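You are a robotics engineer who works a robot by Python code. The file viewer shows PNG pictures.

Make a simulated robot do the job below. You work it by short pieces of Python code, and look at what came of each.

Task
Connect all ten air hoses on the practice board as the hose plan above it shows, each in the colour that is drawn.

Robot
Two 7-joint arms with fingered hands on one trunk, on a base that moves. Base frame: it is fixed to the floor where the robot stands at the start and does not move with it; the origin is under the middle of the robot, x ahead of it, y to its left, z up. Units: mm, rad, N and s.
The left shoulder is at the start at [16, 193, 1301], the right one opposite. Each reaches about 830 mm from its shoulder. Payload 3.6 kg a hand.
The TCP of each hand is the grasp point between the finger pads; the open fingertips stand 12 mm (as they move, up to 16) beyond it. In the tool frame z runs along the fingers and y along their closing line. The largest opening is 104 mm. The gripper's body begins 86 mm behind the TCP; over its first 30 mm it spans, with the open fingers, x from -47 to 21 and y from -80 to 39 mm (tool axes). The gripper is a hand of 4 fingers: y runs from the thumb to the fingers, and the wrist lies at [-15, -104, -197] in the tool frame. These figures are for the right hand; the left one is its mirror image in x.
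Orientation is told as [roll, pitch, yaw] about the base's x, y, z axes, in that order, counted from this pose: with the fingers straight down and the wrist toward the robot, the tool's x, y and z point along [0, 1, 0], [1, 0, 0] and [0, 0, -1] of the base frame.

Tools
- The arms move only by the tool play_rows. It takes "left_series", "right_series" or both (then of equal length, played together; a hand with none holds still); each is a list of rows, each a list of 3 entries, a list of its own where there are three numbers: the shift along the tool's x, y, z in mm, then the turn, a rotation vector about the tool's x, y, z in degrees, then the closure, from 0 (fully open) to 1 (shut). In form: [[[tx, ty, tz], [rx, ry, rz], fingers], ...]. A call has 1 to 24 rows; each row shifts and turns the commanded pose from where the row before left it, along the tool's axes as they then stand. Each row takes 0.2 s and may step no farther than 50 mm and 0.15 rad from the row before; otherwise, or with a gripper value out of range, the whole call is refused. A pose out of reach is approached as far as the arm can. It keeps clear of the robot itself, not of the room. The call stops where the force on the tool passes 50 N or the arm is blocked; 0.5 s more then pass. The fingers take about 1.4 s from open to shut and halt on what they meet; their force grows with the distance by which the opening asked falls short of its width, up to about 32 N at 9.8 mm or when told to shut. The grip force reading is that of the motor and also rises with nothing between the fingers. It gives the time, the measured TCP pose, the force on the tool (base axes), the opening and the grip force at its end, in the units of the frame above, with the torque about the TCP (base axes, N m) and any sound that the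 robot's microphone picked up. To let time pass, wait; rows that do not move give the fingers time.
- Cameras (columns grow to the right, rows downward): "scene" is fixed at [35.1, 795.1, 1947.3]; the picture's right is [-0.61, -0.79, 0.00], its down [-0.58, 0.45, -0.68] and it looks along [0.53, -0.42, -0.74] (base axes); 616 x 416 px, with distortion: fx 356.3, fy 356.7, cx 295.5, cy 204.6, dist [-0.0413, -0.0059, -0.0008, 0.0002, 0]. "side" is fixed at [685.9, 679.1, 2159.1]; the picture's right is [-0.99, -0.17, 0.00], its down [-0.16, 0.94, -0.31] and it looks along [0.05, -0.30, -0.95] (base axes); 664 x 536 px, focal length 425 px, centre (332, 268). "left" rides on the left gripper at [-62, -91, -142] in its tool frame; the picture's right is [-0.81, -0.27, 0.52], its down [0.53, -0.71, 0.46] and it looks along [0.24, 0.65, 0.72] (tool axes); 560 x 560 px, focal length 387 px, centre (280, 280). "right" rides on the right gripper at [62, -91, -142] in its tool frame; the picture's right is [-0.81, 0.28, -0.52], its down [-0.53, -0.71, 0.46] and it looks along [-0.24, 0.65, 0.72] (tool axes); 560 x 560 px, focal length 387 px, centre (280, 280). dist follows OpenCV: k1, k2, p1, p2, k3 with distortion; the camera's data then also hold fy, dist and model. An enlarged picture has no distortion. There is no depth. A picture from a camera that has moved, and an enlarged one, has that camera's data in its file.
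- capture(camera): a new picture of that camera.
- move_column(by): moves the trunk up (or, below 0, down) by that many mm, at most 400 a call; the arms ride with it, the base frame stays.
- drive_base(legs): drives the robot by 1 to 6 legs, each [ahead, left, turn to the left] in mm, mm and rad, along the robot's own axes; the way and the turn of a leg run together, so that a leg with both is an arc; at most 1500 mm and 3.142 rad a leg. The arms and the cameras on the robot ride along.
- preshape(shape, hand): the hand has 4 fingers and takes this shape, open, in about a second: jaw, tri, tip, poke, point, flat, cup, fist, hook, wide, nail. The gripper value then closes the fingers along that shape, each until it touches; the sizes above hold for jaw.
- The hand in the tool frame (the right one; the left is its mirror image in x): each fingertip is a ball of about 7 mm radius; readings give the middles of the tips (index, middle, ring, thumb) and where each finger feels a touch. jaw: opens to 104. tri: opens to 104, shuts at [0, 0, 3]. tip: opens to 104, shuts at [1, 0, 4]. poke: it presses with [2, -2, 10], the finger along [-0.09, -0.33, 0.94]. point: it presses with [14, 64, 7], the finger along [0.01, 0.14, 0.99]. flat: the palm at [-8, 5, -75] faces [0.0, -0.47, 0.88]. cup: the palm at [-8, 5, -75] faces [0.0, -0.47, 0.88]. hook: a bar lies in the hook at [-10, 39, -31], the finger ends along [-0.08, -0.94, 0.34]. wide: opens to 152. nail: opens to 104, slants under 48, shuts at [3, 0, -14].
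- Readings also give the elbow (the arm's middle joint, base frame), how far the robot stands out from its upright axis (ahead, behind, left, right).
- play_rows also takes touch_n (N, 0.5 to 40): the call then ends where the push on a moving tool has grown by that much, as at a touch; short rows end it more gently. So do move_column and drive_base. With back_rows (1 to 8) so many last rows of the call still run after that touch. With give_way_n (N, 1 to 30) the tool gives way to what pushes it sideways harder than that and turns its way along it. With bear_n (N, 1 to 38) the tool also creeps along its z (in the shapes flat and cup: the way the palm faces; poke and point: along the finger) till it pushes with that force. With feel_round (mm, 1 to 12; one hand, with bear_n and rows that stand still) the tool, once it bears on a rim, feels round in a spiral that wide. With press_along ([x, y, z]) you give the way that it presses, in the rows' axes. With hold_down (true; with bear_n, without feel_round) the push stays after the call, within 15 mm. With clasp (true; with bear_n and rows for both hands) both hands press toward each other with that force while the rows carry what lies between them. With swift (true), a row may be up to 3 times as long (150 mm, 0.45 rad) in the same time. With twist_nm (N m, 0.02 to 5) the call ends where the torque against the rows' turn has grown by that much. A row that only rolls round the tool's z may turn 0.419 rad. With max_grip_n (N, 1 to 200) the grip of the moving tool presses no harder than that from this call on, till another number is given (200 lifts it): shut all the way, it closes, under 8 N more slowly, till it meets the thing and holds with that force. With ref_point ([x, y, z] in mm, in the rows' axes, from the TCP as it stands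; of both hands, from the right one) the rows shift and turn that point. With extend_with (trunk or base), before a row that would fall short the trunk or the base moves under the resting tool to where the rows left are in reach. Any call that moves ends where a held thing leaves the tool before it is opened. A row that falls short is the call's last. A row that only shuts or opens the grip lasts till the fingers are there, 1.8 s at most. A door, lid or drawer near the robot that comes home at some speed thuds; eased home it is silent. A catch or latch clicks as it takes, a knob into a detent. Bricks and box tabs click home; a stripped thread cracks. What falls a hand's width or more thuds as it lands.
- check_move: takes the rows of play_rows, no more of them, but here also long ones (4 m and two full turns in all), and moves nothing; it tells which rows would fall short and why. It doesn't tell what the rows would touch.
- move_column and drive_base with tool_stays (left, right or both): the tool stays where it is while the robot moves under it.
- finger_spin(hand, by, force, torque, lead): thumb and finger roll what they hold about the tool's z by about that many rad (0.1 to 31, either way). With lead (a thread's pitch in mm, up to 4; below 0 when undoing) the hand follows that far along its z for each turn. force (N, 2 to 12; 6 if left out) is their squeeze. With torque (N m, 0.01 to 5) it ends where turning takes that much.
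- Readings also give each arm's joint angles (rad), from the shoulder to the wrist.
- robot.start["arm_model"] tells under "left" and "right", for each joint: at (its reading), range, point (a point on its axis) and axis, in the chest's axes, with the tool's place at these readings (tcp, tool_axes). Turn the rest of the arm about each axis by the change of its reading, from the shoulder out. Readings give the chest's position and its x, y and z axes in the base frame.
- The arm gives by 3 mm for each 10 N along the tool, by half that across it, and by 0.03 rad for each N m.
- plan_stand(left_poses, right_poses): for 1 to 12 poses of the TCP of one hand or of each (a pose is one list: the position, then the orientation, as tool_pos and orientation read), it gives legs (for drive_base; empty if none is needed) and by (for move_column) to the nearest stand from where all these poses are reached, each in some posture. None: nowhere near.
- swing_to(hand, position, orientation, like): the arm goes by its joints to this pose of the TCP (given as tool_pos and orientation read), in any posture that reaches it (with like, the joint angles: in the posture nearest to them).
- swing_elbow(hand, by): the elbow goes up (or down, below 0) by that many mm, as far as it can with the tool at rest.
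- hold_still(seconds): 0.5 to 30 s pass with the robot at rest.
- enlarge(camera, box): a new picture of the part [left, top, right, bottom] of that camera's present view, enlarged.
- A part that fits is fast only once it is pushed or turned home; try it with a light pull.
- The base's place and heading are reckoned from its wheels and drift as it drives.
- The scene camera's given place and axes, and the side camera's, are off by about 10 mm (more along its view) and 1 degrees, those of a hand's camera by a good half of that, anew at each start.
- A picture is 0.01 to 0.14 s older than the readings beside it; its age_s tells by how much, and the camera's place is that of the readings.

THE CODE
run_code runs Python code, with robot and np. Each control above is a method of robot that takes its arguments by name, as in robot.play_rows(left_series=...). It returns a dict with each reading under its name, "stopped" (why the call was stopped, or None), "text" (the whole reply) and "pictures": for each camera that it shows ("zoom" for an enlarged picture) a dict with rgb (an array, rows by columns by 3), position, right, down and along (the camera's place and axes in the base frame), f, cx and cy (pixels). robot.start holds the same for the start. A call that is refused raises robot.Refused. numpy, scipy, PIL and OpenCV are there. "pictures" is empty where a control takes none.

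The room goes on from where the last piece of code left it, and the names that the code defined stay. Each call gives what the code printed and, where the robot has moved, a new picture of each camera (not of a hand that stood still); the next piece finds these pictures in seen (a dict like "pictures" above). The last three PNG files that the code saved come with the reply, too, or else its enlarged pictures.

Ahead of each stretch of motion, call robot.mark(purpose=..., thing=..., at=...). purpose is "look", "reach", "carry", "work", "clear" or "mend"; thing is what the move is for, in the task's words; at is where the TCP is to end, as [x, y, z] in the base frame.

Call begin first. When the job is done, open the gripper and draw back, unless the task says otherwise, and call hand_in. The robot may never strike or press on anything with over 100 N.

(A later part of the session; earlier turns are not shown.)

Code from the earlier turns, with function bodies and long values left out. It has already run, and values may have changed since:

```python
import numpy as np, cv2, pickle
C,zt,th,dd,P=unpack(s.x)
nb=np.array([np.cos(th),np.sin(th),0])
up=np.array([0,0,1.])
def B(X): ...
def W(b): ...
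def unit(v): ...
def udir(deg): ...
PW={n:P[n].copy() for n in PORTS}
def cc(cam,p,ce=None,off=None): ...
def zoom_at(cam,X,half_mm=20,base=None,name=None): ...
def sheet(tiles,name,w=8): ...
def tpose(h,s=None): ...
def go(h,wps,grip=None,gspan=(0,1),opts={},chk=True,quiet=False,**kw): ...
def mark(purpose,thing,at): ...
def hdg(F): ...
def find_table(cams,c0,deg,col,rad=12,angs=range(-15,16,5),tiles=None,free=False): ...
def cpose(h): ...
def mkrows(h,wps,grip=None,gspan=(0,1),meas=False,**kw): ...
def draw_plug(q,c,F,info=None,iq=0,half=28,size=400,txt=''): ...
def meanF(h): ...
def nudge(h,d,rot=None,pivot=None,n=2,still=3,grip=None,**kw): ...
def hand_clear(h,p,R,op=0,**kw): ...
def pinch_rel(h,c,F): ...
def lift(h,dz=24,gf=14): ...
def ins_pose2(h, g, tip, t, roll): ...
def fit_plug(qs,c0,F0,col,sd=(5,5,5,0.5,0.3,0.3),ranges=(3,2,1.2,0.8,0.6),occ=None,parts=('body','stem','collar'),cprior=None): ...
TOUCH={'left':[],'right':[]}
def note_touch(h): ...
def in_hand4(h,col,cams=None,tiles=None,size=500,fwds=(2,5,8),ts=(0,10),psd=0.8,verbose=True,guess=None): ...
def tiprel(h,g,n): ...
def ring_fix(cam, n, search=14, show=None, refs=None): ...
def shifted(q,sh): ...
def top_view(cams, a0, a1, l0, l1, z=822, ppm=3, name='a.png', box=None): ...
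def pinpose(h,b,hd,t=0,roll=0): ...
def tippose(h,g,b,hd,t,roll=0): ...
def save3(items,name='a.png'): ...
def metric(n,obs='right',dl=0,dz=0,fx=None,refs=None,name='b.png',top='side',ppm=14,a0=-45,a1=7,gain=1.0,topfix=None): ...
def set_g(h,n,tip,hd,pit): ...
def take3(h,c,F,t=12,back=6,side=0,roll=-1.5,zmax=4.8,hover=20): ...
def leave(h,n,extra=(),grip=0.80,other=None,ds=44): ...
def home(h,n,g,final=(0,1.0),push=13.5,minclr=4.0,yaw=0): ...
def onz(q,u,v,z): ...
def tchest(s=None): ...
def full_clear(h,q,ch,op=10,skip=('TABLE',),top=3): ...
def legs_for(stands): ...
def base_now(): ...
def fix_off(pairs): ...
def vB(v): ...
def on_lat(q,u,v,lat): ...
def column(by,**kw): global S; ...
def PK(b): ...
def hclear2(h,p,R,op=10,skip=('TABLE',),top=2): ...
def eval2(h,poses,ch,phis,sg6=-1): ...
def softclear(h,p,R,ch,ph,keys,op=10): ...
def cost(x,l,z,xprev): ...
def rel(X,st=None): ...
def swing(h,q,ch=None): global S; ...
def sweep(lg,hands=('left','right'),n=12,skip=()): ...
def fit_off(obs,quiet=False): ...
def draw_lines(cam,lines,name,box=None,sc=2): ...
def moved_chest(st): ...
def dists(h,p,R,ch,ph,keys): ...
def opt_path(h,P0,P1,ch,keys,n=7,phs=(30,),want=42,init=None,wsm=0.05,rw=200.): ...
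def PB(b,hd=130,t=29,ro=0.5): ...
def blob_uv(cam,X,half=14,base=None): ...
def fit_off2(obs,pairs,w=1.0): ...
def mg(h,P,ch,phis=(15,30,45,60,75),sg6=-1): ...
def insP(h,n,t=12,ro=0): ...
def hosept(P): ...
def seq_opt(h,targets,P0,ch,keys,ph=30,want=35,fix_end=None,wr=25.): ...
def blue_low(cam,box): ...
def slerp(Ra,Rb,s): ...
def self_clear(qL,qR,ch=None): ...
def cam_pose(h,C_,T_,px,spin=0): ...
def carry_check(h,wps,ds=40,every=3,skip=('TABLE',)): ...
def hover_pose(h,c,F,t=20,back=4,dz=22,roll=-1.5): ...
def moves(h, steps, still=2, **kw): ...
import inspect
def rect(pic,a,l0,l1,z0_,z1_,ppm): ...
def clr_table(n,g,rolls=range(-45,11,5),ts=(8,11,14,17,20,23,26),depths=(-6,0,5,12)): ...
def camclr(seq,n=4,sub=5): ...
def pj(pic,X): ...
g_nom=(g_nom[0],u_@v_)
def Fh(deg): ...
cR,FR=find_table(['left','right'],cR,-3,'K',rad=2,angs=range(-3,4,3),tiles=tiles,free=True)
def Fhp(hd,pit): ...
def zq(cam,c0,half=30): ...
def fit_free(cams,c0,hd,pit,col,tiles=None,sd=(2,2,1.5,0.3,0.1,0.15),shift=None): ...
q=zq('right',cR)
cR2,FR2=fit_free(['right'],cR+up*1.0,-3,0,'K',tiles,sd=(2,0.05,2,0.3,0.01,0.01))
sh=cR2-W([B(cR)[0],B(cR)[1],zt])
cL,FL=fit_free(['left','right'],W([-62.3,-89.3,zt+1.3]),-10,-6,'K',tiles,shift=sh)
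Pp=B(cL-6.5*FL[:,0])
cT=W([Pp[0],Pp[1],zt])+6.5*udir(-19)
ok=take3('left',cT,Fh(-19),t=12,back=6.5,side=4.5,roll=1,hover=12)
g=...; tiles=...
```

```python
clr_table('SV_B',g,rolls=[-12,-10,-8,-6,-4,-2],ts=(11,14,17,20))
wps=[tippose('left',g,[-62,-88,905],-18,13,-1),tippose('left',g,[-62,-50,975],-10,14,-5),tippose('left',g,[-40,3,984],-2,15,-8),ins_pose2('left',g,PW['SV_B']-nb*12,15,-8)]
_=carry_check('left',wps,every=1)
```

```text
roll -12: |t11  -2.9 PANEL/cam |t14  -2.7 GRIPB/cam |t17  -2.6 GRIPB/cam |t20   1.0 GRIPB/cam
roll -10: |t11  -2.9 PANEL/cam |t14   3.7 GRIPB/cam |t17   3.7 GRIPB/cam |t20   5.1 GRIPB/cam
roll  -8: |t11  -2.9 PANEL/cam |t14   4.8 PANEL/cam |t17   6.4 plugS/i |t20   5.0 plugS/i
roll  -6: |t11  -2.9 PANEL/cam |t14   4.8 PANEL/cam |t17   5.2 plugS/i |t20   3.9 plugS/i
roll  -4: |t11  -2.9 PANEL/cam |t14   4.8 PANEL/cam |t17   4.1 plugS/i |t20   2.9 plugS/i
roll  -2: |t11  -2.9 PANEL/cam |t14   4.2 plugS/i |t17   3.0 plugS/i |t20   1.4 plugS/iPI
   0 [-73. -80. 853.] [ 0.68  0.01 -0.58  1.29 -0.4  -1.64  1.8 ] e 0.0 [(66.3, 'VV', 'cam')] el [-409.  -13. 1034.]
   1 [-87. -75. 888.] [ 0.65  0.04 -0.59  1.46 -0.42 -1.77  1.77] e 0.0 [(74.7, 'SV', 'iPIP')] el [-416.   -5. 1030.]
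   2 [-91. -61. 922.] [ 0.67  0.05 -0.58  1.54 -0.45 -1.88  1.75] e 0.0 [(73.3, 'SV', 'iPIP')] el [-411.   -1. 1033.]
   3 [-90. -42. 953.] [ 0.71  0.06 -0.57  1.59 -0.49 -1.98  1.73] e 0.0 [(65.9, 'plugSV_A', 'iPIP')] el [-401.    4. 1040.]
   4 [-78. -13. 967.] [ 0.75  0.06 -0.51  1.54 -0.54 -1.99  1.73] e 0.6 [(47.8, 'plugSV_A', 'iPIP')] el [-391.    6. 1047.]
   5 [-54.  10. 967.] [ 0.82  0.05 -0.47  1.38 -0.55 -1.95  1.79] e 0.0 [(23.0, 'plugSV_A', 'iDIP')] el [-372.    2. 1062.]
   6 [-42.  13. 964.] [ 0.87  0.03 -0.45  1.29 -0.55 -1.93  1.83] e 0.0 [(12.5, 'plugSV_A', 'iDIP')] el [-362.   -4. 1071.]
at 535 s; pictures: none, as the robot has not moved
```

```python
wps=[tippose('left',g,[-55,-88,905],-19,13,-1),tippose('left',g,[-52,-48,972],-12,15,-5),tippose('left',g,[-32,4,982],-3,16,-7),ins_pose2('left',g,PW['SV_B']-nb*11,16,-7)]
_=carry_check('left',wps,every=2)
mark('carry','black hose plug to SHUTTLE VALVE B',wps[-1][0])
go('left',wps,ds=30)
metric('SV_B',obs='right',refs=['SV_B','VV_P'],name='b.png',ppm=18,gain=1.5)
top_view(['scene'],-330,0,-260,160,z=825,ppm=2,name='c.png')
```

```text
1 [-80. -74. 888.] [ 0.67  0.04 -0.59  1.44 -0.41 -1.75  1.76] e 0.0 [(68.3, 'SV', 'iPIP')] el [-413.   -5. 1032.]
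   3 [-80. -39. 950.] [ 0.71  0.08 -0.56  1.57 -0.47 -1.92  1.73] e 0.0 [(56.1, 'plugSV_A', 'iPIP')] el [-400.    8. 1041.]
   5 [-50.  10. 965.] [ 0.83  0.07 -0.48  1.38 -0.51 -1.94  1.82] e 0.0 [(18.5, 'plugSV_A', 'i')] el [-371.    8. 1063.]
   6 [-41.  12. 964.] [ 0.86  0.05 -0.47  1.31 -0.51 -1.92  1.85] e 0.0 [(11.3, 'plugSV_A', 'i')] el [-363.    2. 1071.]
left t 537.8 tcp [-41.31  10.92 962.8 ] F(a,l,z) [ 0.45  0.04 -0.1 ] w 6.6 gf 12.7 tips [-4.2, 9.1, -13.9] [-1.4, -11.3, -16.4] q [ 0.85  0.04 -0.45  1.31 -0.53 -1.91  1.85] el [-364.   -2. 1070.] stopped: None
   | left_touch: [[-3.2, 5.4, -13.8], -, -, [-3.0, -5.3, -15.7]] | left joints allow a turn about the tool's z of: [5.061, -1.396] | stops so far: 1
   rows 9 err [ 0.2 -1.6 -0.9] [ 0.14 -0.32 -0.08]
ring fix right [('SV_B', 82), ('VV_P', 85)] [ 1.99 -1.05 -2.55]
at 538 s; pictures: scene, left, side, b.png, c.png
```

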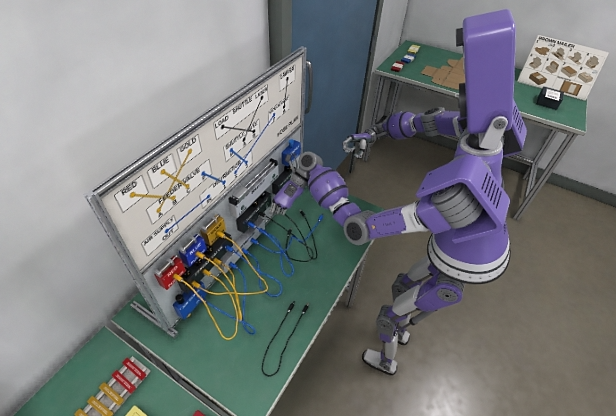

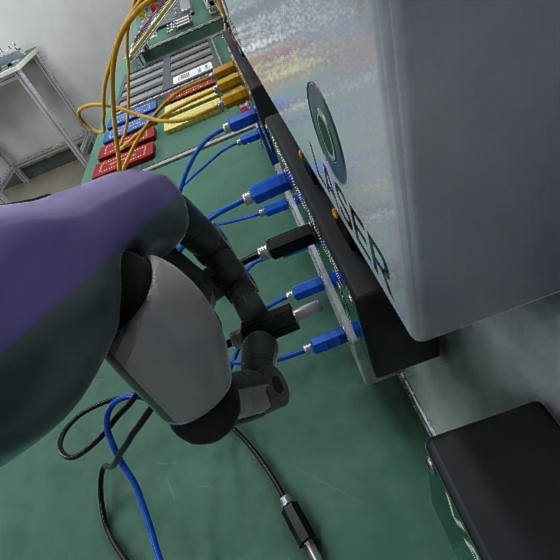

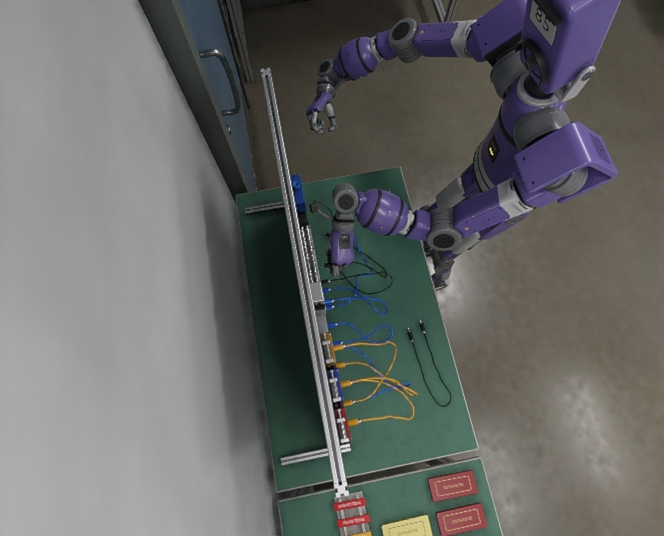

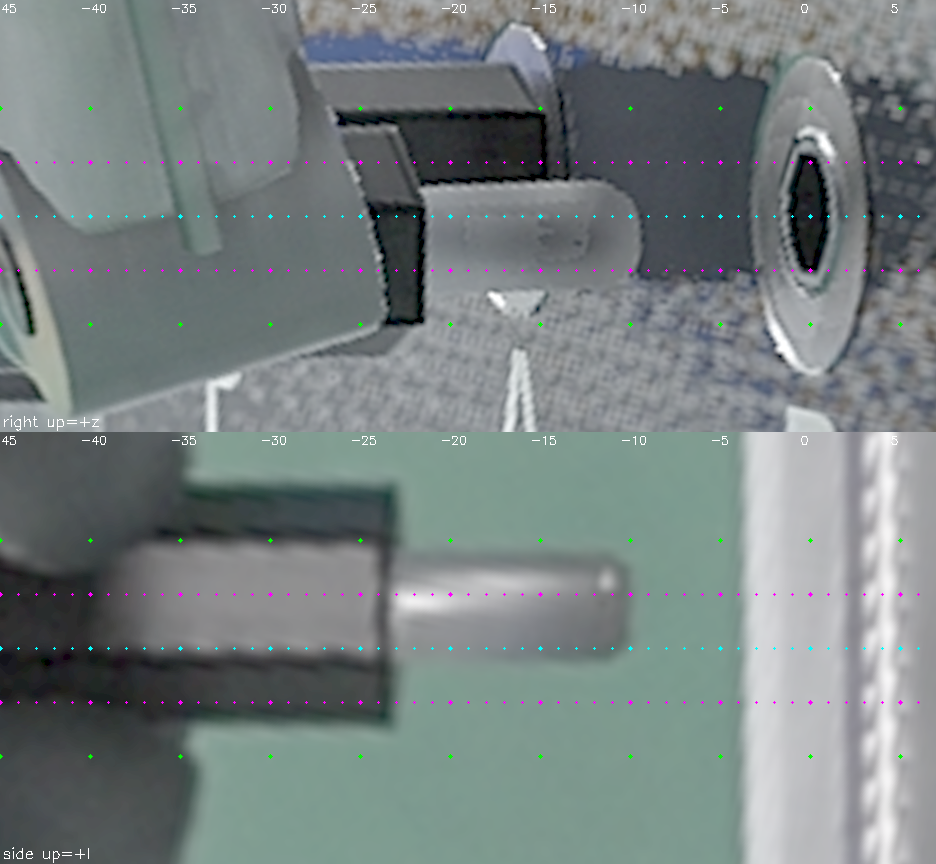

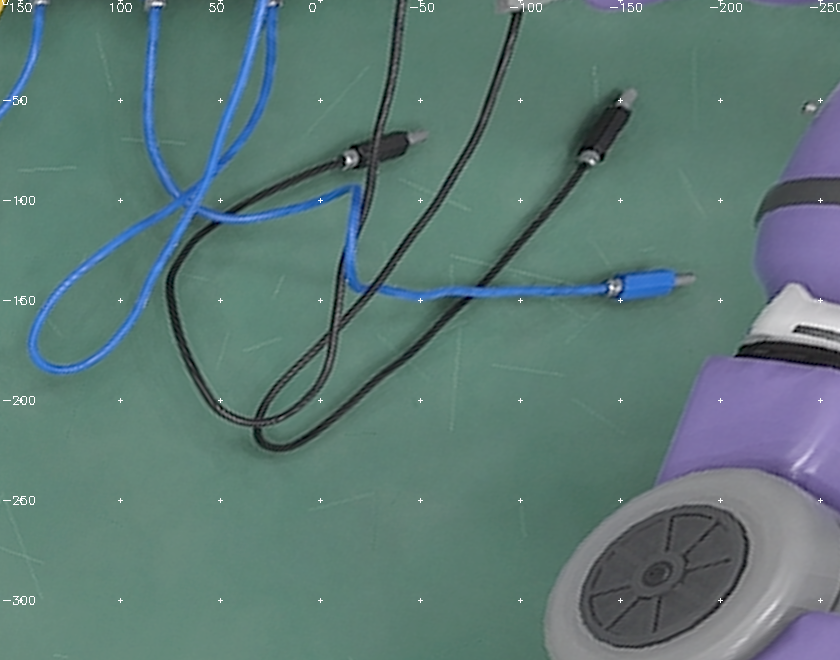

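```python
g=set_g('left','SV_B',[-10,1.7,-1.05],-1,1.5)
mark('work','black hose plug into SHUTTLE VALVE B',tpose('left')[0]+nb*22)
nudge('left',[7.8,-1.9,1.2],n=3,still=2,max_grip_n=32)
metric('SV_B',obs='right',refs=['SV_B','VV_P'],name='b.png',ppm=18,gain=1.5)
print(hand_clear('left',*tpose('left'),top=3))
```

```text
moved [ 9.36 -1.6   2.  ] F [-0.12  0.3  -0.46] gf 14.5 w 6.6 tips [-4.2, 9.1, -13.9] [-2.9, -11.0, -15.9]  []
ring fix right [('VV_P', 85)] [ 1.88 -0.98 -2.55]
[(10.0, 'GRIPB', 'cam'), (11.2, 'plugSV_A', 'i'), (24.2, 'SV', 'th')]
at 539 s; pictures: scene, left, side, b.png
```

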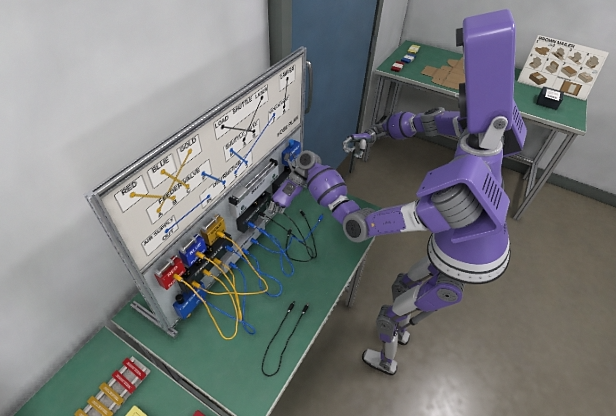

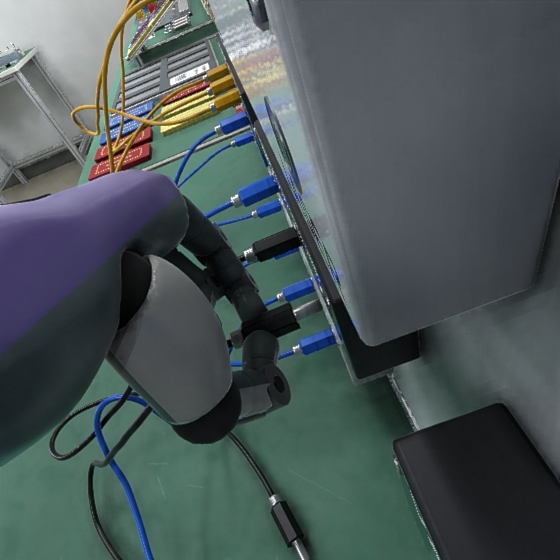

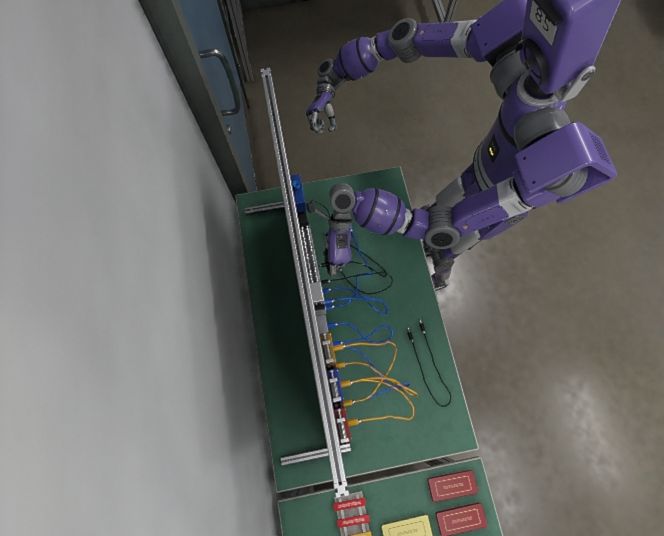

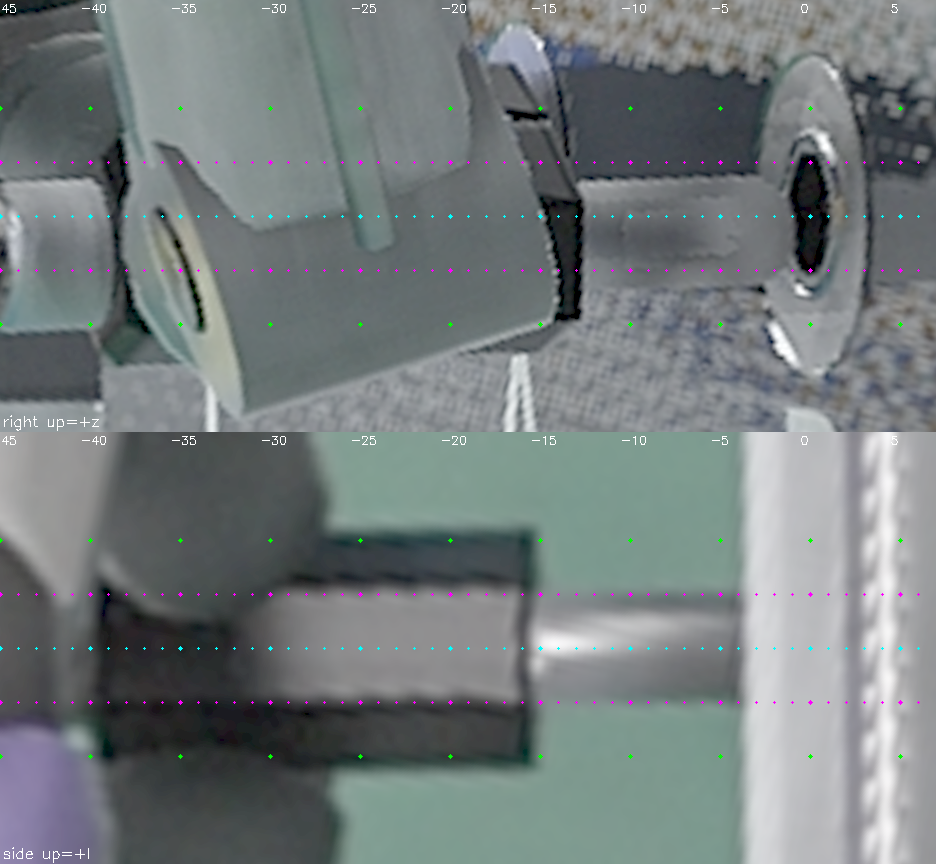

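```python
g=set_g('left','SV_B',[-1.8,-0.5,-0.85],0,1.5)
moves('left',[[0.5,0.5,0.85],[2.3,0,0.1],[2.3,0,0.1],[2.0,0,0.2]],still=2,touch_n=9,max_grip_n=32)
t_=tiprel('left',g,'SV_B'); F_=meanF('left'); print(t_,F_,hand_clear('left',*tpose('left'),top=3))
metric('SV_B',obs='right',refs=['VV_P'],name='b.png',ppm=18,gain=1.5)
```

```text
moved [4.1 2.  0.1] F [-1.8  0.  -0.2] w 7.2 gf 15.8 None []
[ 2.28  1.45 -0.75] [-1.82  0.04 -0.17] [(8.6, 'plugSV_A', 'i'), (10.5, 'GRIPB', 'cam'), (20.1, 'SV', 'th')]
ring fix right [('VV_P', 84)] [ 1.85 -0.96 -2.38]
at 541 s; pictures: scene, left, side, b.png
```

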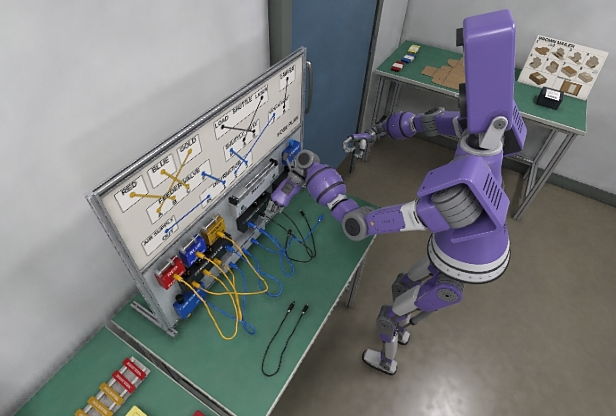

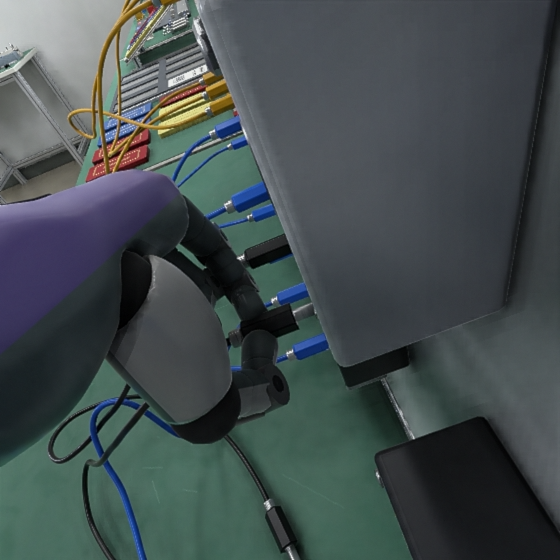

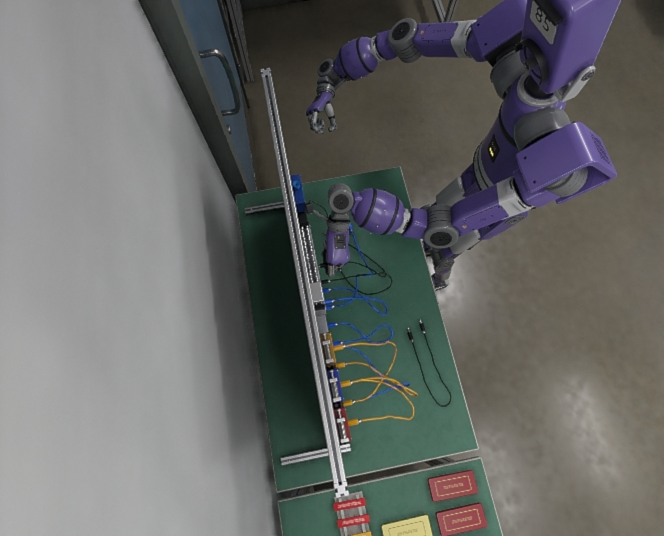

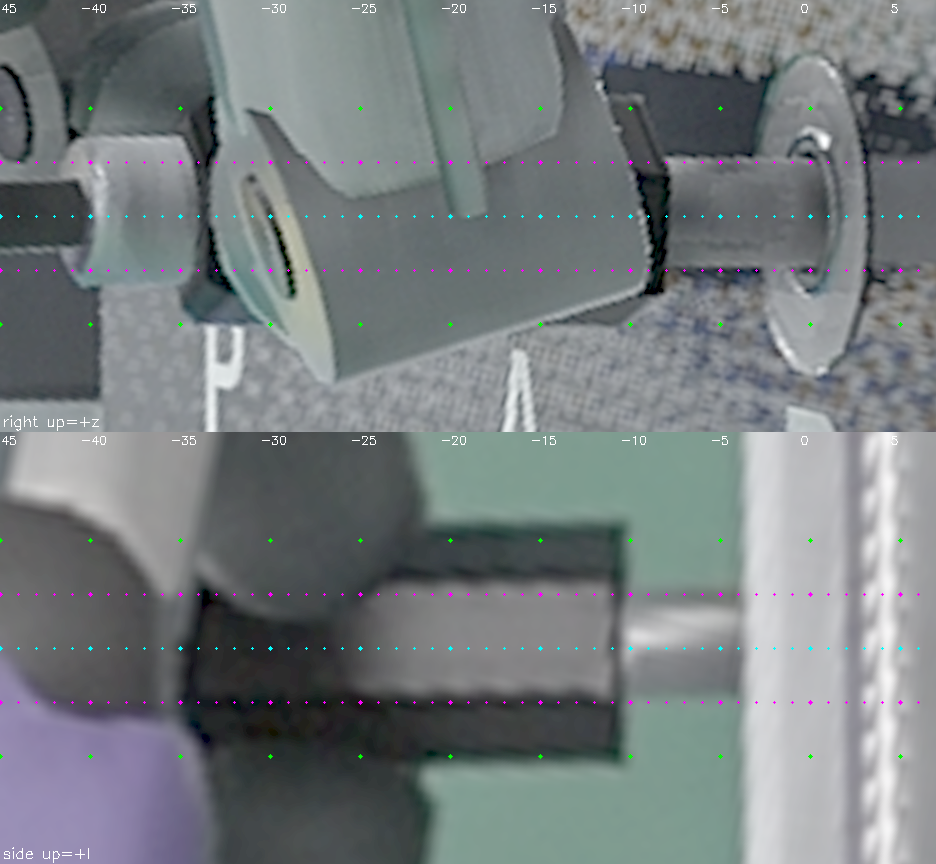

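```python
g=set_g('left','SV_B',[2.7,0,0],1,0)
print(home('left','SV_B',g,final=(0,0.0),push=17,minclr=5))
metric('SV_B',obs='right',refs=['VV_P'],name='b.png',ppm=18,gain=1.5)
```

```text
lean 0.0 [(6.6, 'PANEL', 'cam'), (10.0, 'GRIPB', 'cam')]
moved [12.61 -1.79  1.7 ] F [-18.69   0.36  -1.28] gf 32.4 w 6.6 tips [-4.4, 9.8, -14.7] [0.8, -10.5, -16.9]  ['heard: snap']
by pose [15.33 -1.6   1.67] [(7.3, 'PANEL', 'cam'), (7.3, 'SV', 'th'), (8.4, 'GRIPB', 'cam')]
True
ring fix right [('VV_P', 84)] [ 0.75 -0.46 -1.93]
at 542 s; pictures: scene, left, side, b.png
```

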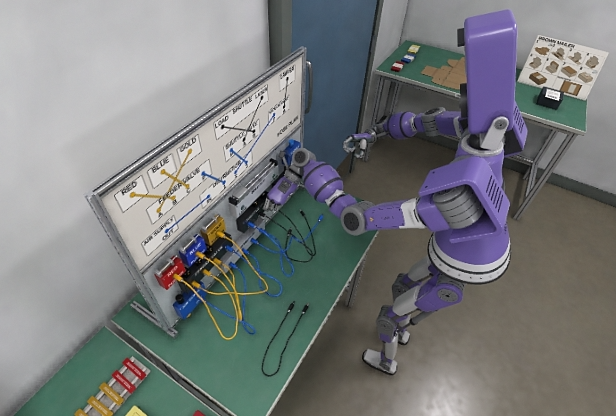

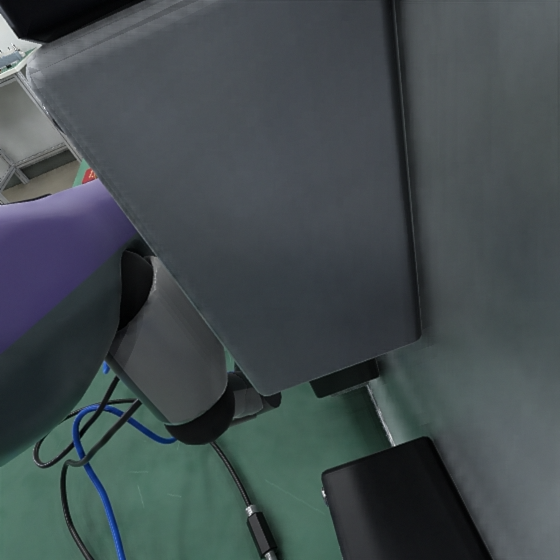

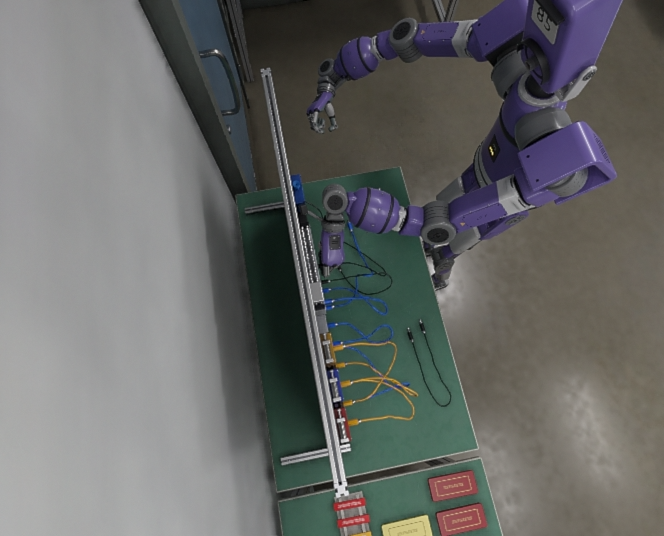

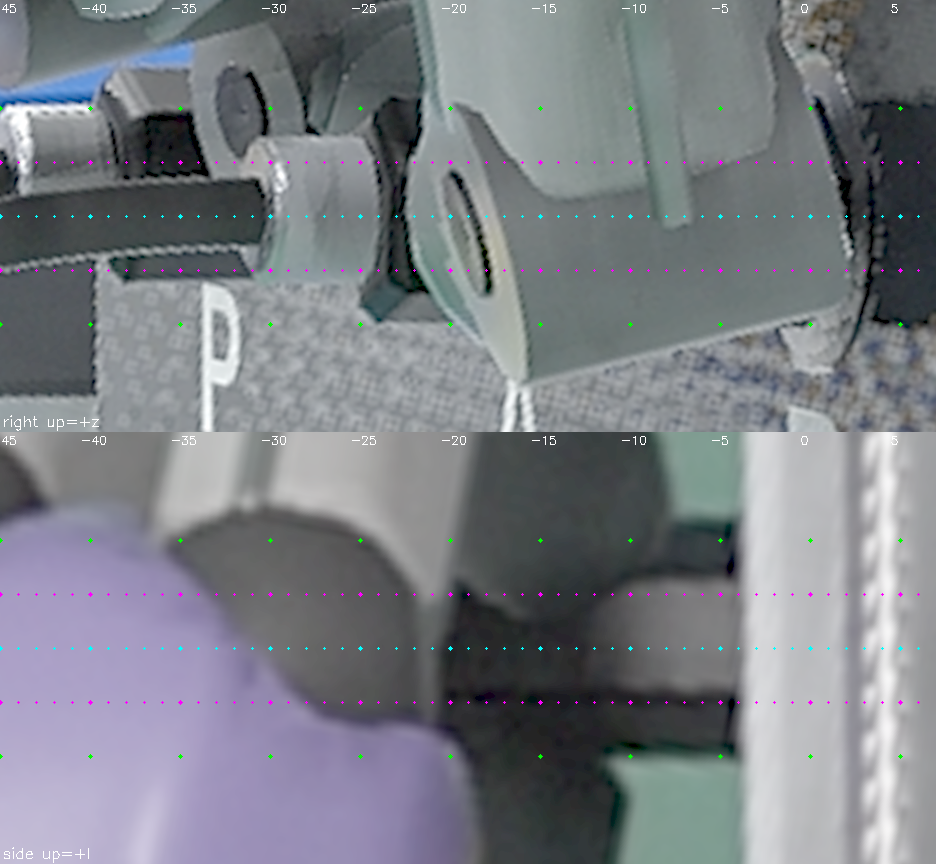

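```python
wp_leave=leave('left','SV_B',grip=0.83)
print([B(p).round(0) for p,R in wp_leave], B(tpose('left')[0]).round(0))
save3([('scene',W([-140,-20,860]),150),('right',W([-130,-20,890]),150)],'a.png')
top_view(['side'],-300,10,-260,200,z=850,ppm=2.2,name='c.png')
```

```text
moved [-1.43  0.45 -0.5 ] F [ 4.99  0.27 -0.35] gf 31.8 w 5.7 tips [-4.4, 9.3, -13.8] [-2.0, -10.9, -16.4]  []
[array([-41.,  11., 968.]), array([ -70.,    3., 1004.])] [-16.  10. 966.]
at 545 s; pictures: scene, left, side, a.png, c.png
```

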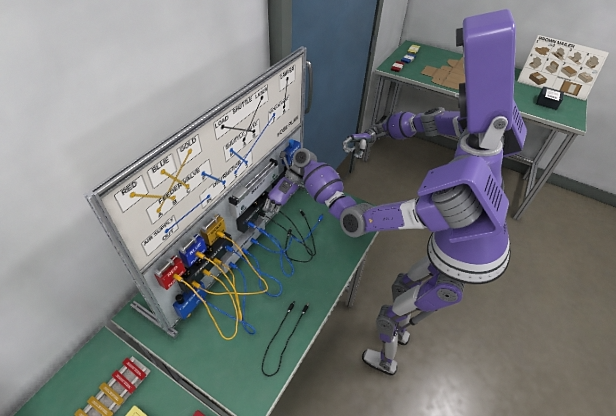

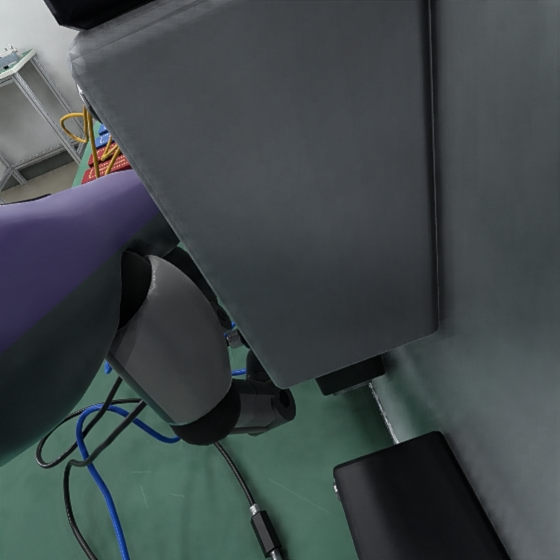

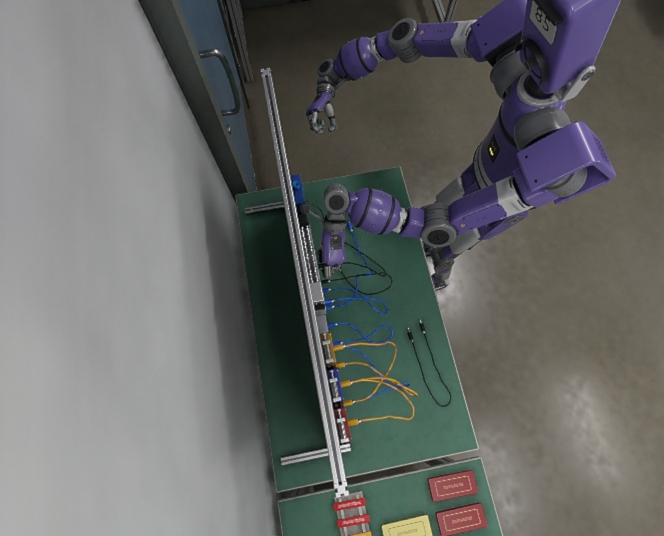

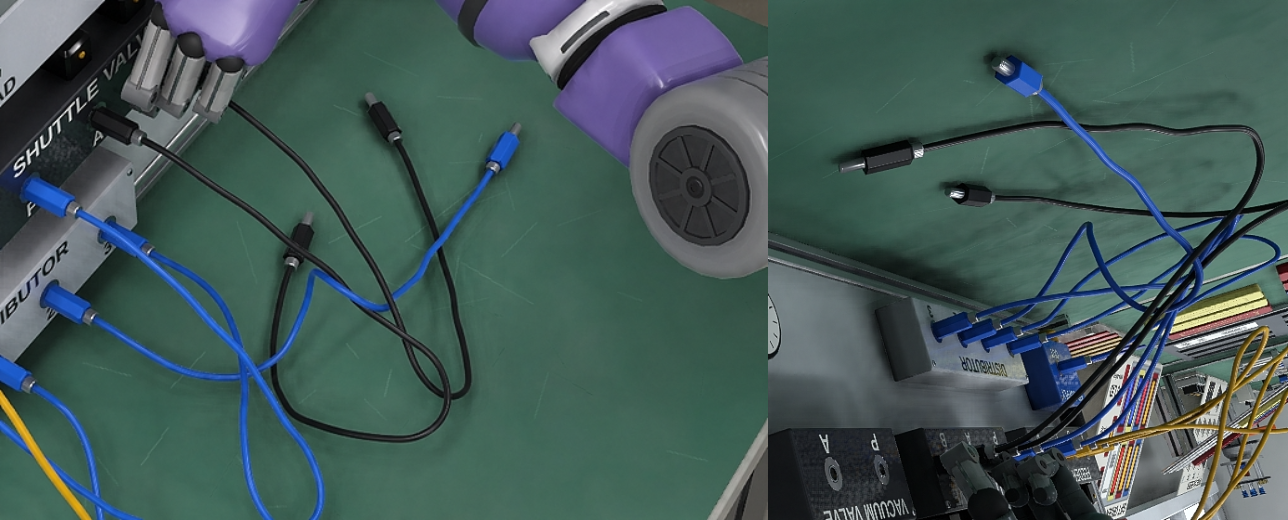

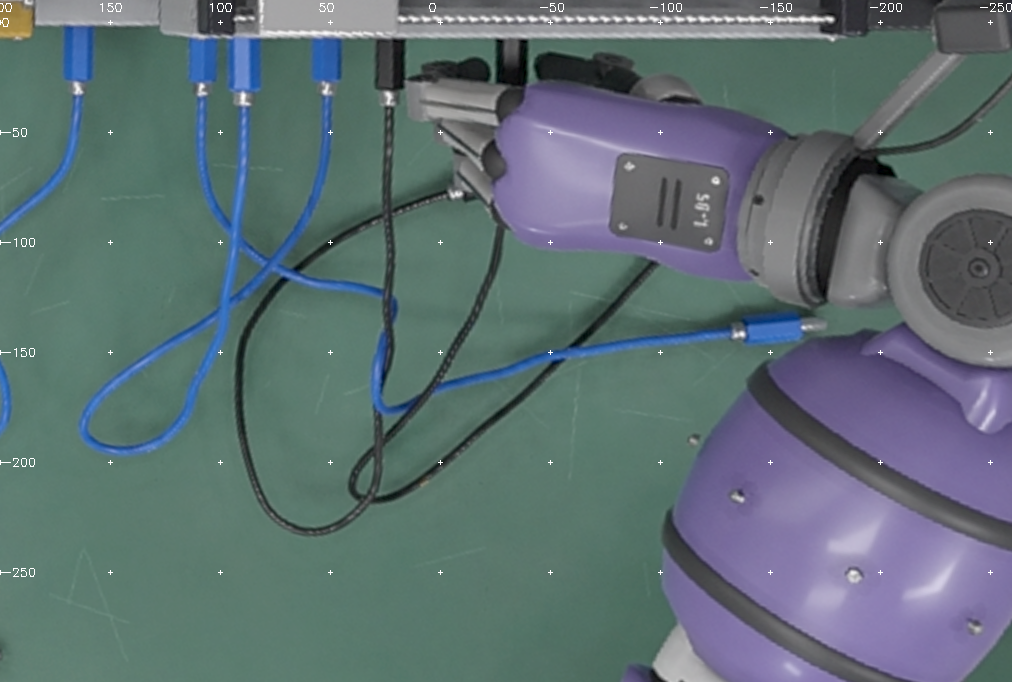

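```python
tiles=[]
cS,FS=find_table(['scene'],W([-63,-143,zt]),-32,'K',rad=5,angs=range(-9,10,3),tiles=tiles)
sheet(tiles,'a.png',4)
ch=tchest()
for n in ('LOAD','LASER','GRIP'):
    print(n)
    for ro in (-40,-30,-20,-10,0,10,20,30,40):
        s='  roll %3d'%ro
        for t_ in (10,13,16,20,24):
            P=ins_pose2('left',g_nom,PW[n]+nb*12,t_,ro); P0=ins_pose2('left',g_nom,PW[n]-nb*25,t_,ro)
            s+=' | t%d %.2f/%.2f clr %4.1f'%(t_,mg('left',P,ch),mg('left',P0,ch),hand_clear('left',*P,top=1)[0][0])
        print(s)
```

```text
plug [ -66.72 -141.89  825.47] hdg -34.3 pitch 0.0 roll 6 score 0.50 inl 58/103
LOAD
  roll -40 | t10 0.25/0.20 clr -17.1 | t13 0.29/0.24 clr -17.0 | t16 0.33/0.28 clr -11.5 | t20 0.38/0.33 clr -1.2 | t24 0.43/0.39 clr  9.0
  roll -30 | t10 0.20/0.14 clr -2.1 | t13 0.23/0.17 clr  5.7 | t16 0.27/0.21 clr 10.7 | t20 0.32/0.26 clr 10.8 | t24 0.37/0.32 clr 10.8
  roll -20 | t10 0.15/0.07 clr -2.1 | t13 0.17/0.10 clr  5.7 | t16 0.21/0.14 clr 10.7 | t20 0.25/0.19 clr 10.8 | t24 0.30/0.24 clr 10.8
  roll -10 | t10 0.09/0.01 clr -2.1 | t13 0.12/0.04 clr  5.7 | t16 0.15/0.07 clr 10.7 | t20 0.19/0.12 clr 10.8 | t24 0.24/0.17 clr 10.8
  roll   0 | t10 0.14/0.05 clr -2.1 | t13 0.16/0.08 clr  5.7 | t16 0.18/0.10 clr 10.7 | t20 0.21/0.13 clr 10.8 | t24 0.24/0.16 clr 10.8
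  roll  10 | t10 0.22/0.15 clr -2.1 | t13 0.24/0.18 clr  5.7 | t16 0.27/0.20 clr 10.7 | t20 0.30/0.24 clr 10.8 | t24 0.33/0.27 clr 10.8
  roll  20 | t10 0.31/0.26 clr -2.1 | t13 0.34/0.28 clr  5.7 | t16 0.36/0.31 clr 10.7 | t20 0.40/0.35 clr 10.8 | t24 0.43/0.38 clr 10.8
  roll  30 | t10 0.39/0.35 clr -2.1 | t13 0.42/0.38 clr  5.7 | t16 0.45/0.41 clr 10.7 | t20 0.49/0.45 clr 10.8 | t24 0.53/0.49 clr 10.8
  roll  40 | t10 0.46/0.43 clr -2.1 | t13 0.50/0.47 clr  5.7 | t16 0.53/0.51 clr 10.7 | t20 0.58/0.55 clr 10.8 | t24 0.62/0.59 clr 10.8
LASER
  roll -40 | t10 0.03/-1.00 clr -2.1 | t13 0.05/-1.00 clr  1.0 | t16 0.08/-1.00 clr  0.7 | t20 0.11/0.04 clr  2.8 | t24 0.16/0.09 clr 10.5
  roll -30 | t10 0.00/-1.00 clr -2.1 | t13 0.02/-1.00 clr  5.7 | t16 0.04/-1.00 clr 10.7 | t20 0.08/-1.00 clr 10.8 | t24 0.12/0.04 clr 10.8
  roll -20 | t10 -1.00/-1.00 clr -2.1 | t13 -1.00/-1.00 clr  5.7 | t16 0.01/-1.00 clr 10.7 | t20 0.04/-1.00 clr 10.8 | t24 0.08/-1.00 clr 10.8
  roll -10 | t10 -1.00/-1.00 clr -2.1 | t13 -1.00/-1.00 clr  5.7 | t16 -1.00/-1.00 clr 10.7 | t20 0.00/-1.00 clr 10.8 | t24 0.04/-1.00 clr 10.8
  roll   0 | t10 -1.00/-1.00 clr -2.1 | t13 -1.00/-1.00 clr  5.7 | t16 0.00/-1.00 clr 10.7 | t20 0.02/-1.00 clr 10.8 | t24 0.03/-1.00 clr 10.8
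  roll  10 | t10 0.08/0.00 clr -2.1 | t13 0.09/0.01 clr  5.7 | t16 0.10/0.03 clr 10.7 | t20 0.12/0.04 clr 10.8 | t24 0.14/0.06 clr 10.8
  roll  20 | t10 0.19/0.13 clr -2.1 | t13 0.20/0.14 clr  5.7 | t16 0.22/0.16 clr 10.7 | t20 0.24/0.18 clr 10.8 | t24 0.26/0.19 clr 10.8
  roll  30 | t10 0.31/0.26 clr -2.1 | t13 0.33/0.28 clr  5.7 | t16 0.35/0.30 clr 10.7 | t20 0.37/0.32 clr 10.8 | t24 0.35/0.25 clr 10.8
  roll  40 | t10 0.43/0.40 clr -2.1 | t13 0.45/0.42 clr  5.7 | t16 0.48/0.42 clr 10.7 | t20 0.44/0.34 clr 10.8 | t24 0.37/0.31 clr 10.8
GRIP
  roll -40 | t10 -1.00/-1.00 clr 10.2 | t13 -1.00/-1.00 clr 10.5 | t16 -1.00/-1.00 clr 10.7 | t20 -1.00/-1.00 clr 10.8 | t24 -1.00/-1.00 clr 10.8
  roll -30 | t10 -1.00/-1.00 clr 10.2 | t13 -1.00/-1.00 clr 10.5 | t16 -1.00/-1.00 clr 10.7 | t20 -1.00/-1.00 clr 10.8 | t24 -1.00/-1.00 clr 10.8
  roll -20 | t10 -1.00/-1.00 clr 10.2 | t13 -1.00/-1.00 clr 10.5 | t16 -1.00/-1.00 clr 10.7 | t20 0.00/-1.00 clr 10.8 | t24 0.01/-1.00 clr 10.8
  roll -10 | t10 -1.00/-1.00 clr  0.2 | t13 0.03/-1.00 clr  6.9 | t16 0.00/-1.00 clr 10.7 | t20 -1.00/-1.00 clr 10.8 | t24 0.02/-1.00 clr 10.8
  roll   0 | t10 0.04/-1.00 clr -2.1 | t13 0.03/-1.00 clr  5.7 | t16 0.03/-1.00 clr 10.7 | t20 0.03/-1.00 clr 10.8 | t24 0.03/-1.00 clr 10.8
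  roll  10 | t10 0.09/-1.00 clr -2.1 | t13 0.10/0.00 clr  5.7 | t16 0.10/0.01 clr 10.7 | t20 0.11/0.01 clr 10.8 | t24 0.12/0.02 clr 10.8
  roll  20 | t10 0.18/0.11 clr -2.1 | t13 0.19/0.12 clr  5.7 | t16 0.20/0.13 clr 10.7 | t20 0.21/0.14 clr 10.8 | t24 0.22/0.11 clr 10.8
  roll  30 | t10 0.30/0.25 clr -2.1 | t13 0.31/0.26 clr  5.7 | t16 0.33/0.21 clr 10.7 | t20 0.25/0.13 clr 10.8 | t24 0.22/0.14 clr 10.8
  roll  40 | t10 0.43/0.32 clr -2.1 | t13 0.39/0.26 clr  5.7 | t16 0.32/0.26 clr 10.7 | t20 0.32/0.21 clr 10.8 | t24 0.24/0.15 clr 10.8
at 545 s; pictures: a.png
```

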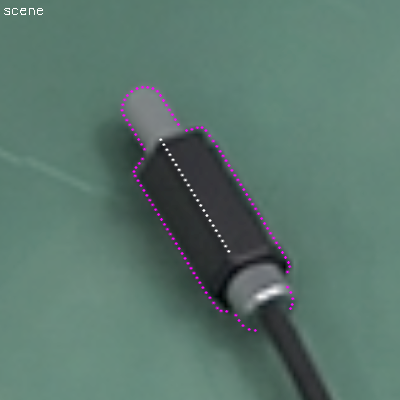

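```python
pc,Rc=cpose('left')
wps=[(pc-nb*24+up*2,Rc),(wp_leave[1][0]-up*10+nb*6,wp_leave[1][1]),pinpose('left',[-78,-85,985],-16,15,-5),pinpose('left',[-78,-138,905],-31,12,-2),hover_pose('left',cS,FS,t=12,back=6.5)]
rows,seq=mkrows('left',wps,ds=36); print(camclr(seq,3))
_=carry_check('left',wps,every=2)
mark('reach','black hose (SHUTTLE VALVE B to LOAD), second plug',cS)
go('left',wps,grip=0.77,gspan=(0.3,1),ds=36)
tiles=[]
cL,FL=find_table(['left'],cS,hdg(FS),'K',rad=2,angs=range(-3,4,3),tiles=tiles)
cL2,FL2=fit_free(['left','right'],cL,hdg(FL),0,'K',tiles,shift=sh)
sheet(tiles,'a.png',4)
print(pinch_rel('left',cL,FL))
```

```text
[8.6, 8.8, 9.1, 9.8, 11.0, 14.3, 19.7, 26.1, 33.1, 40.5, 44.0, 48.1, 52.3, 55.7, 59.4]
   1 [-58.   2. 987.] [ 0.81  0.09 -0.5   1.5  -0.49 -1.98  1.74] e 0.0 [(24.4, 'plugSV_B', 'i')] el [-375.   13. 1061.]
   3 [-74. -65. 975.] [ 0.77  0.03 -0.59  1.56 -0.49 -1.96  1.7 ] e 0.0 [(44.5, 'plugSV_B', 'iPIP')] el [-388.   -8. 1051.]
   5 [ -77. -117.  921.] [ 0.72 -0.01 -0.66  1.47 -0.43 -1.79  1.69] e 0.0 [(51.5, 'VV', 'iPIP')] el [-402.  -21. 1041.]
   7 [ -73. -138.  849.] [ 0.68 -0.02 -0.71  1.27 -0.39 -1.54  1.71] e 0.0 [(64.3, 'VV', 'palm')] el [-411.  -24. 1035.]
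   8 [ -72. -138.  835.] [ 0.68 -0.02 -0.71  1.23 -0.38 -1.49  1.72] e 0.0 [(63.3, 'PANEL', 'iPIP')] el [-412.  -25. 1035.]
left t 547.6 tcp [ -72.68 -138.25  833.5 ] F(a,l,z) [-0.22 -0.02 -1.2 ] w 23.2 gf 0.1 tips [-2.8, 19.3, -13.3] [-2.7, -19.5, -14.9] q [ 0.67 -0.02 -0.7   1.23 -0.4  -1.49  1.71] el [-412.  -27. 1034.] stopped: None
   | left joints allow a turn about the tool's z of: [1.745, -1.047] | stops so far: 1
   rows 10 err [-0.9 -0.5 -1.7] [ 0.18  0.04 -0.07]
plug [ -67.79 -141.61  825.47] hdg -34.7 pitch -0.0 roll 0 score 0.45 inl 72/132
plug [ -67.81 -139.68  823.05] hdg -35.7 pitch 1.1 inl 142 259
[-6.18 -0.32 22.79]
at 548 s; pictures: scene, left, side, a.png
```

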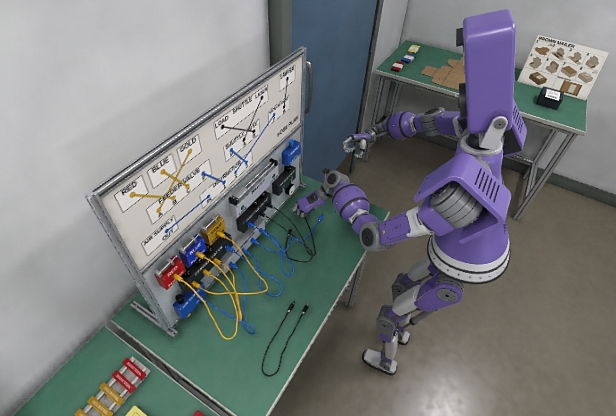

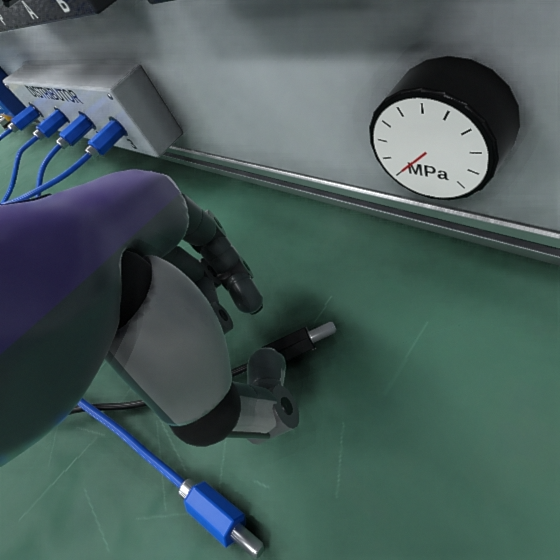

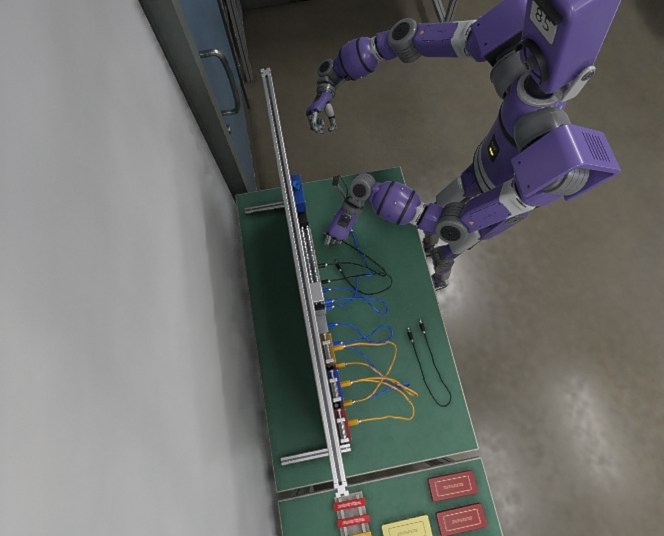

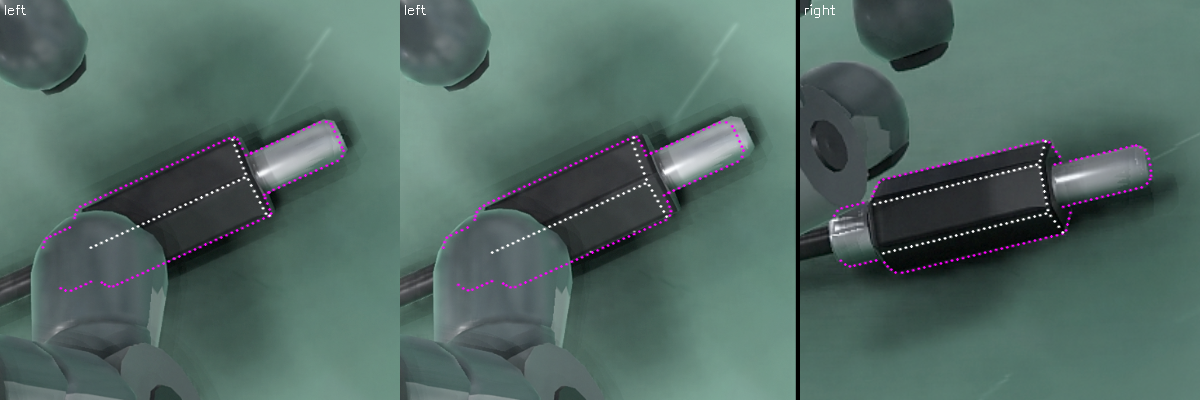

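```python
ok=take3('left',cL+0.5*FL[:,0],FL,t=13,back=6.5,side=0,roll=0.5,hover=14)
print(ok)
if ok is not False:
    mark('carry','black hose plug to LOAD',PW['LOAD']-nb*20)
    lift('left',24,gf=32)
    TOUCH['left']=[];note_touch('left')
    tiles=[]; g=in_hand4('left','K',cams=['left'],tiles=tiles,ts=(5,10,15,20)); sheet(tiles,'a.png',3)
```

```text
low: pinch rel [-8.1 -1.2  5.2] [0.4, -0.2, 0.0] None
pressed: pinch rel [-6.1 -1.3  2. ] [-0.13 -0.13  1.31] [[1.2, 18.4, -8.3], None, None, [2.1, -22.7, -8.4]]
shut: pinch rel [-6.2 -1.2  2.1] w 11.7 gf 1.6 [-3.2, 10.7, -13.7] [-3.3, -14.5, -14.6] [[0.0, 11.4, -10.6], None, None, [-0.8, -9.1, -10.1]]
True
left t 552.0 tcp [ -73.1  -140.99  836.3 ] F(a,l,z) [-0.58  0.44  0.3 ] w 6.5 gf 14.6 tips [-7.2, 9.1, -14.5] [-3.2, -12.8, -14.5] q [ 0.66 -0.02 -0.67  1.26 -0.37 -1.47  1.69] el [-416.  -26. 1032.] stopped: None
   | left_touch: [[-6.0, 4.4, -10.2], -, -, [-6.5, -7.2, -10.2]] | left joints allow a turn about the tool's z of: [1.745, -1.047] | stops so far: 1
in hand ['left'] seat [ -3.3  -1.4 -10.2] c [-10.97  -1.66 -10.48] tip [-35.79  -4.6  -10.01] tilt 1.1 yaw -6.8 | tip world [ -48.77 -163.2   854.1 ] hdg -41.5 pitch 11.8 score 100 inl 80/165
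    runners-up [(99, 0.1), (98, -0.2), (96, 0.3), (96, 0.3), (95, 0.2)]
at 552 s; pictures: scene, left, side, a.png
```

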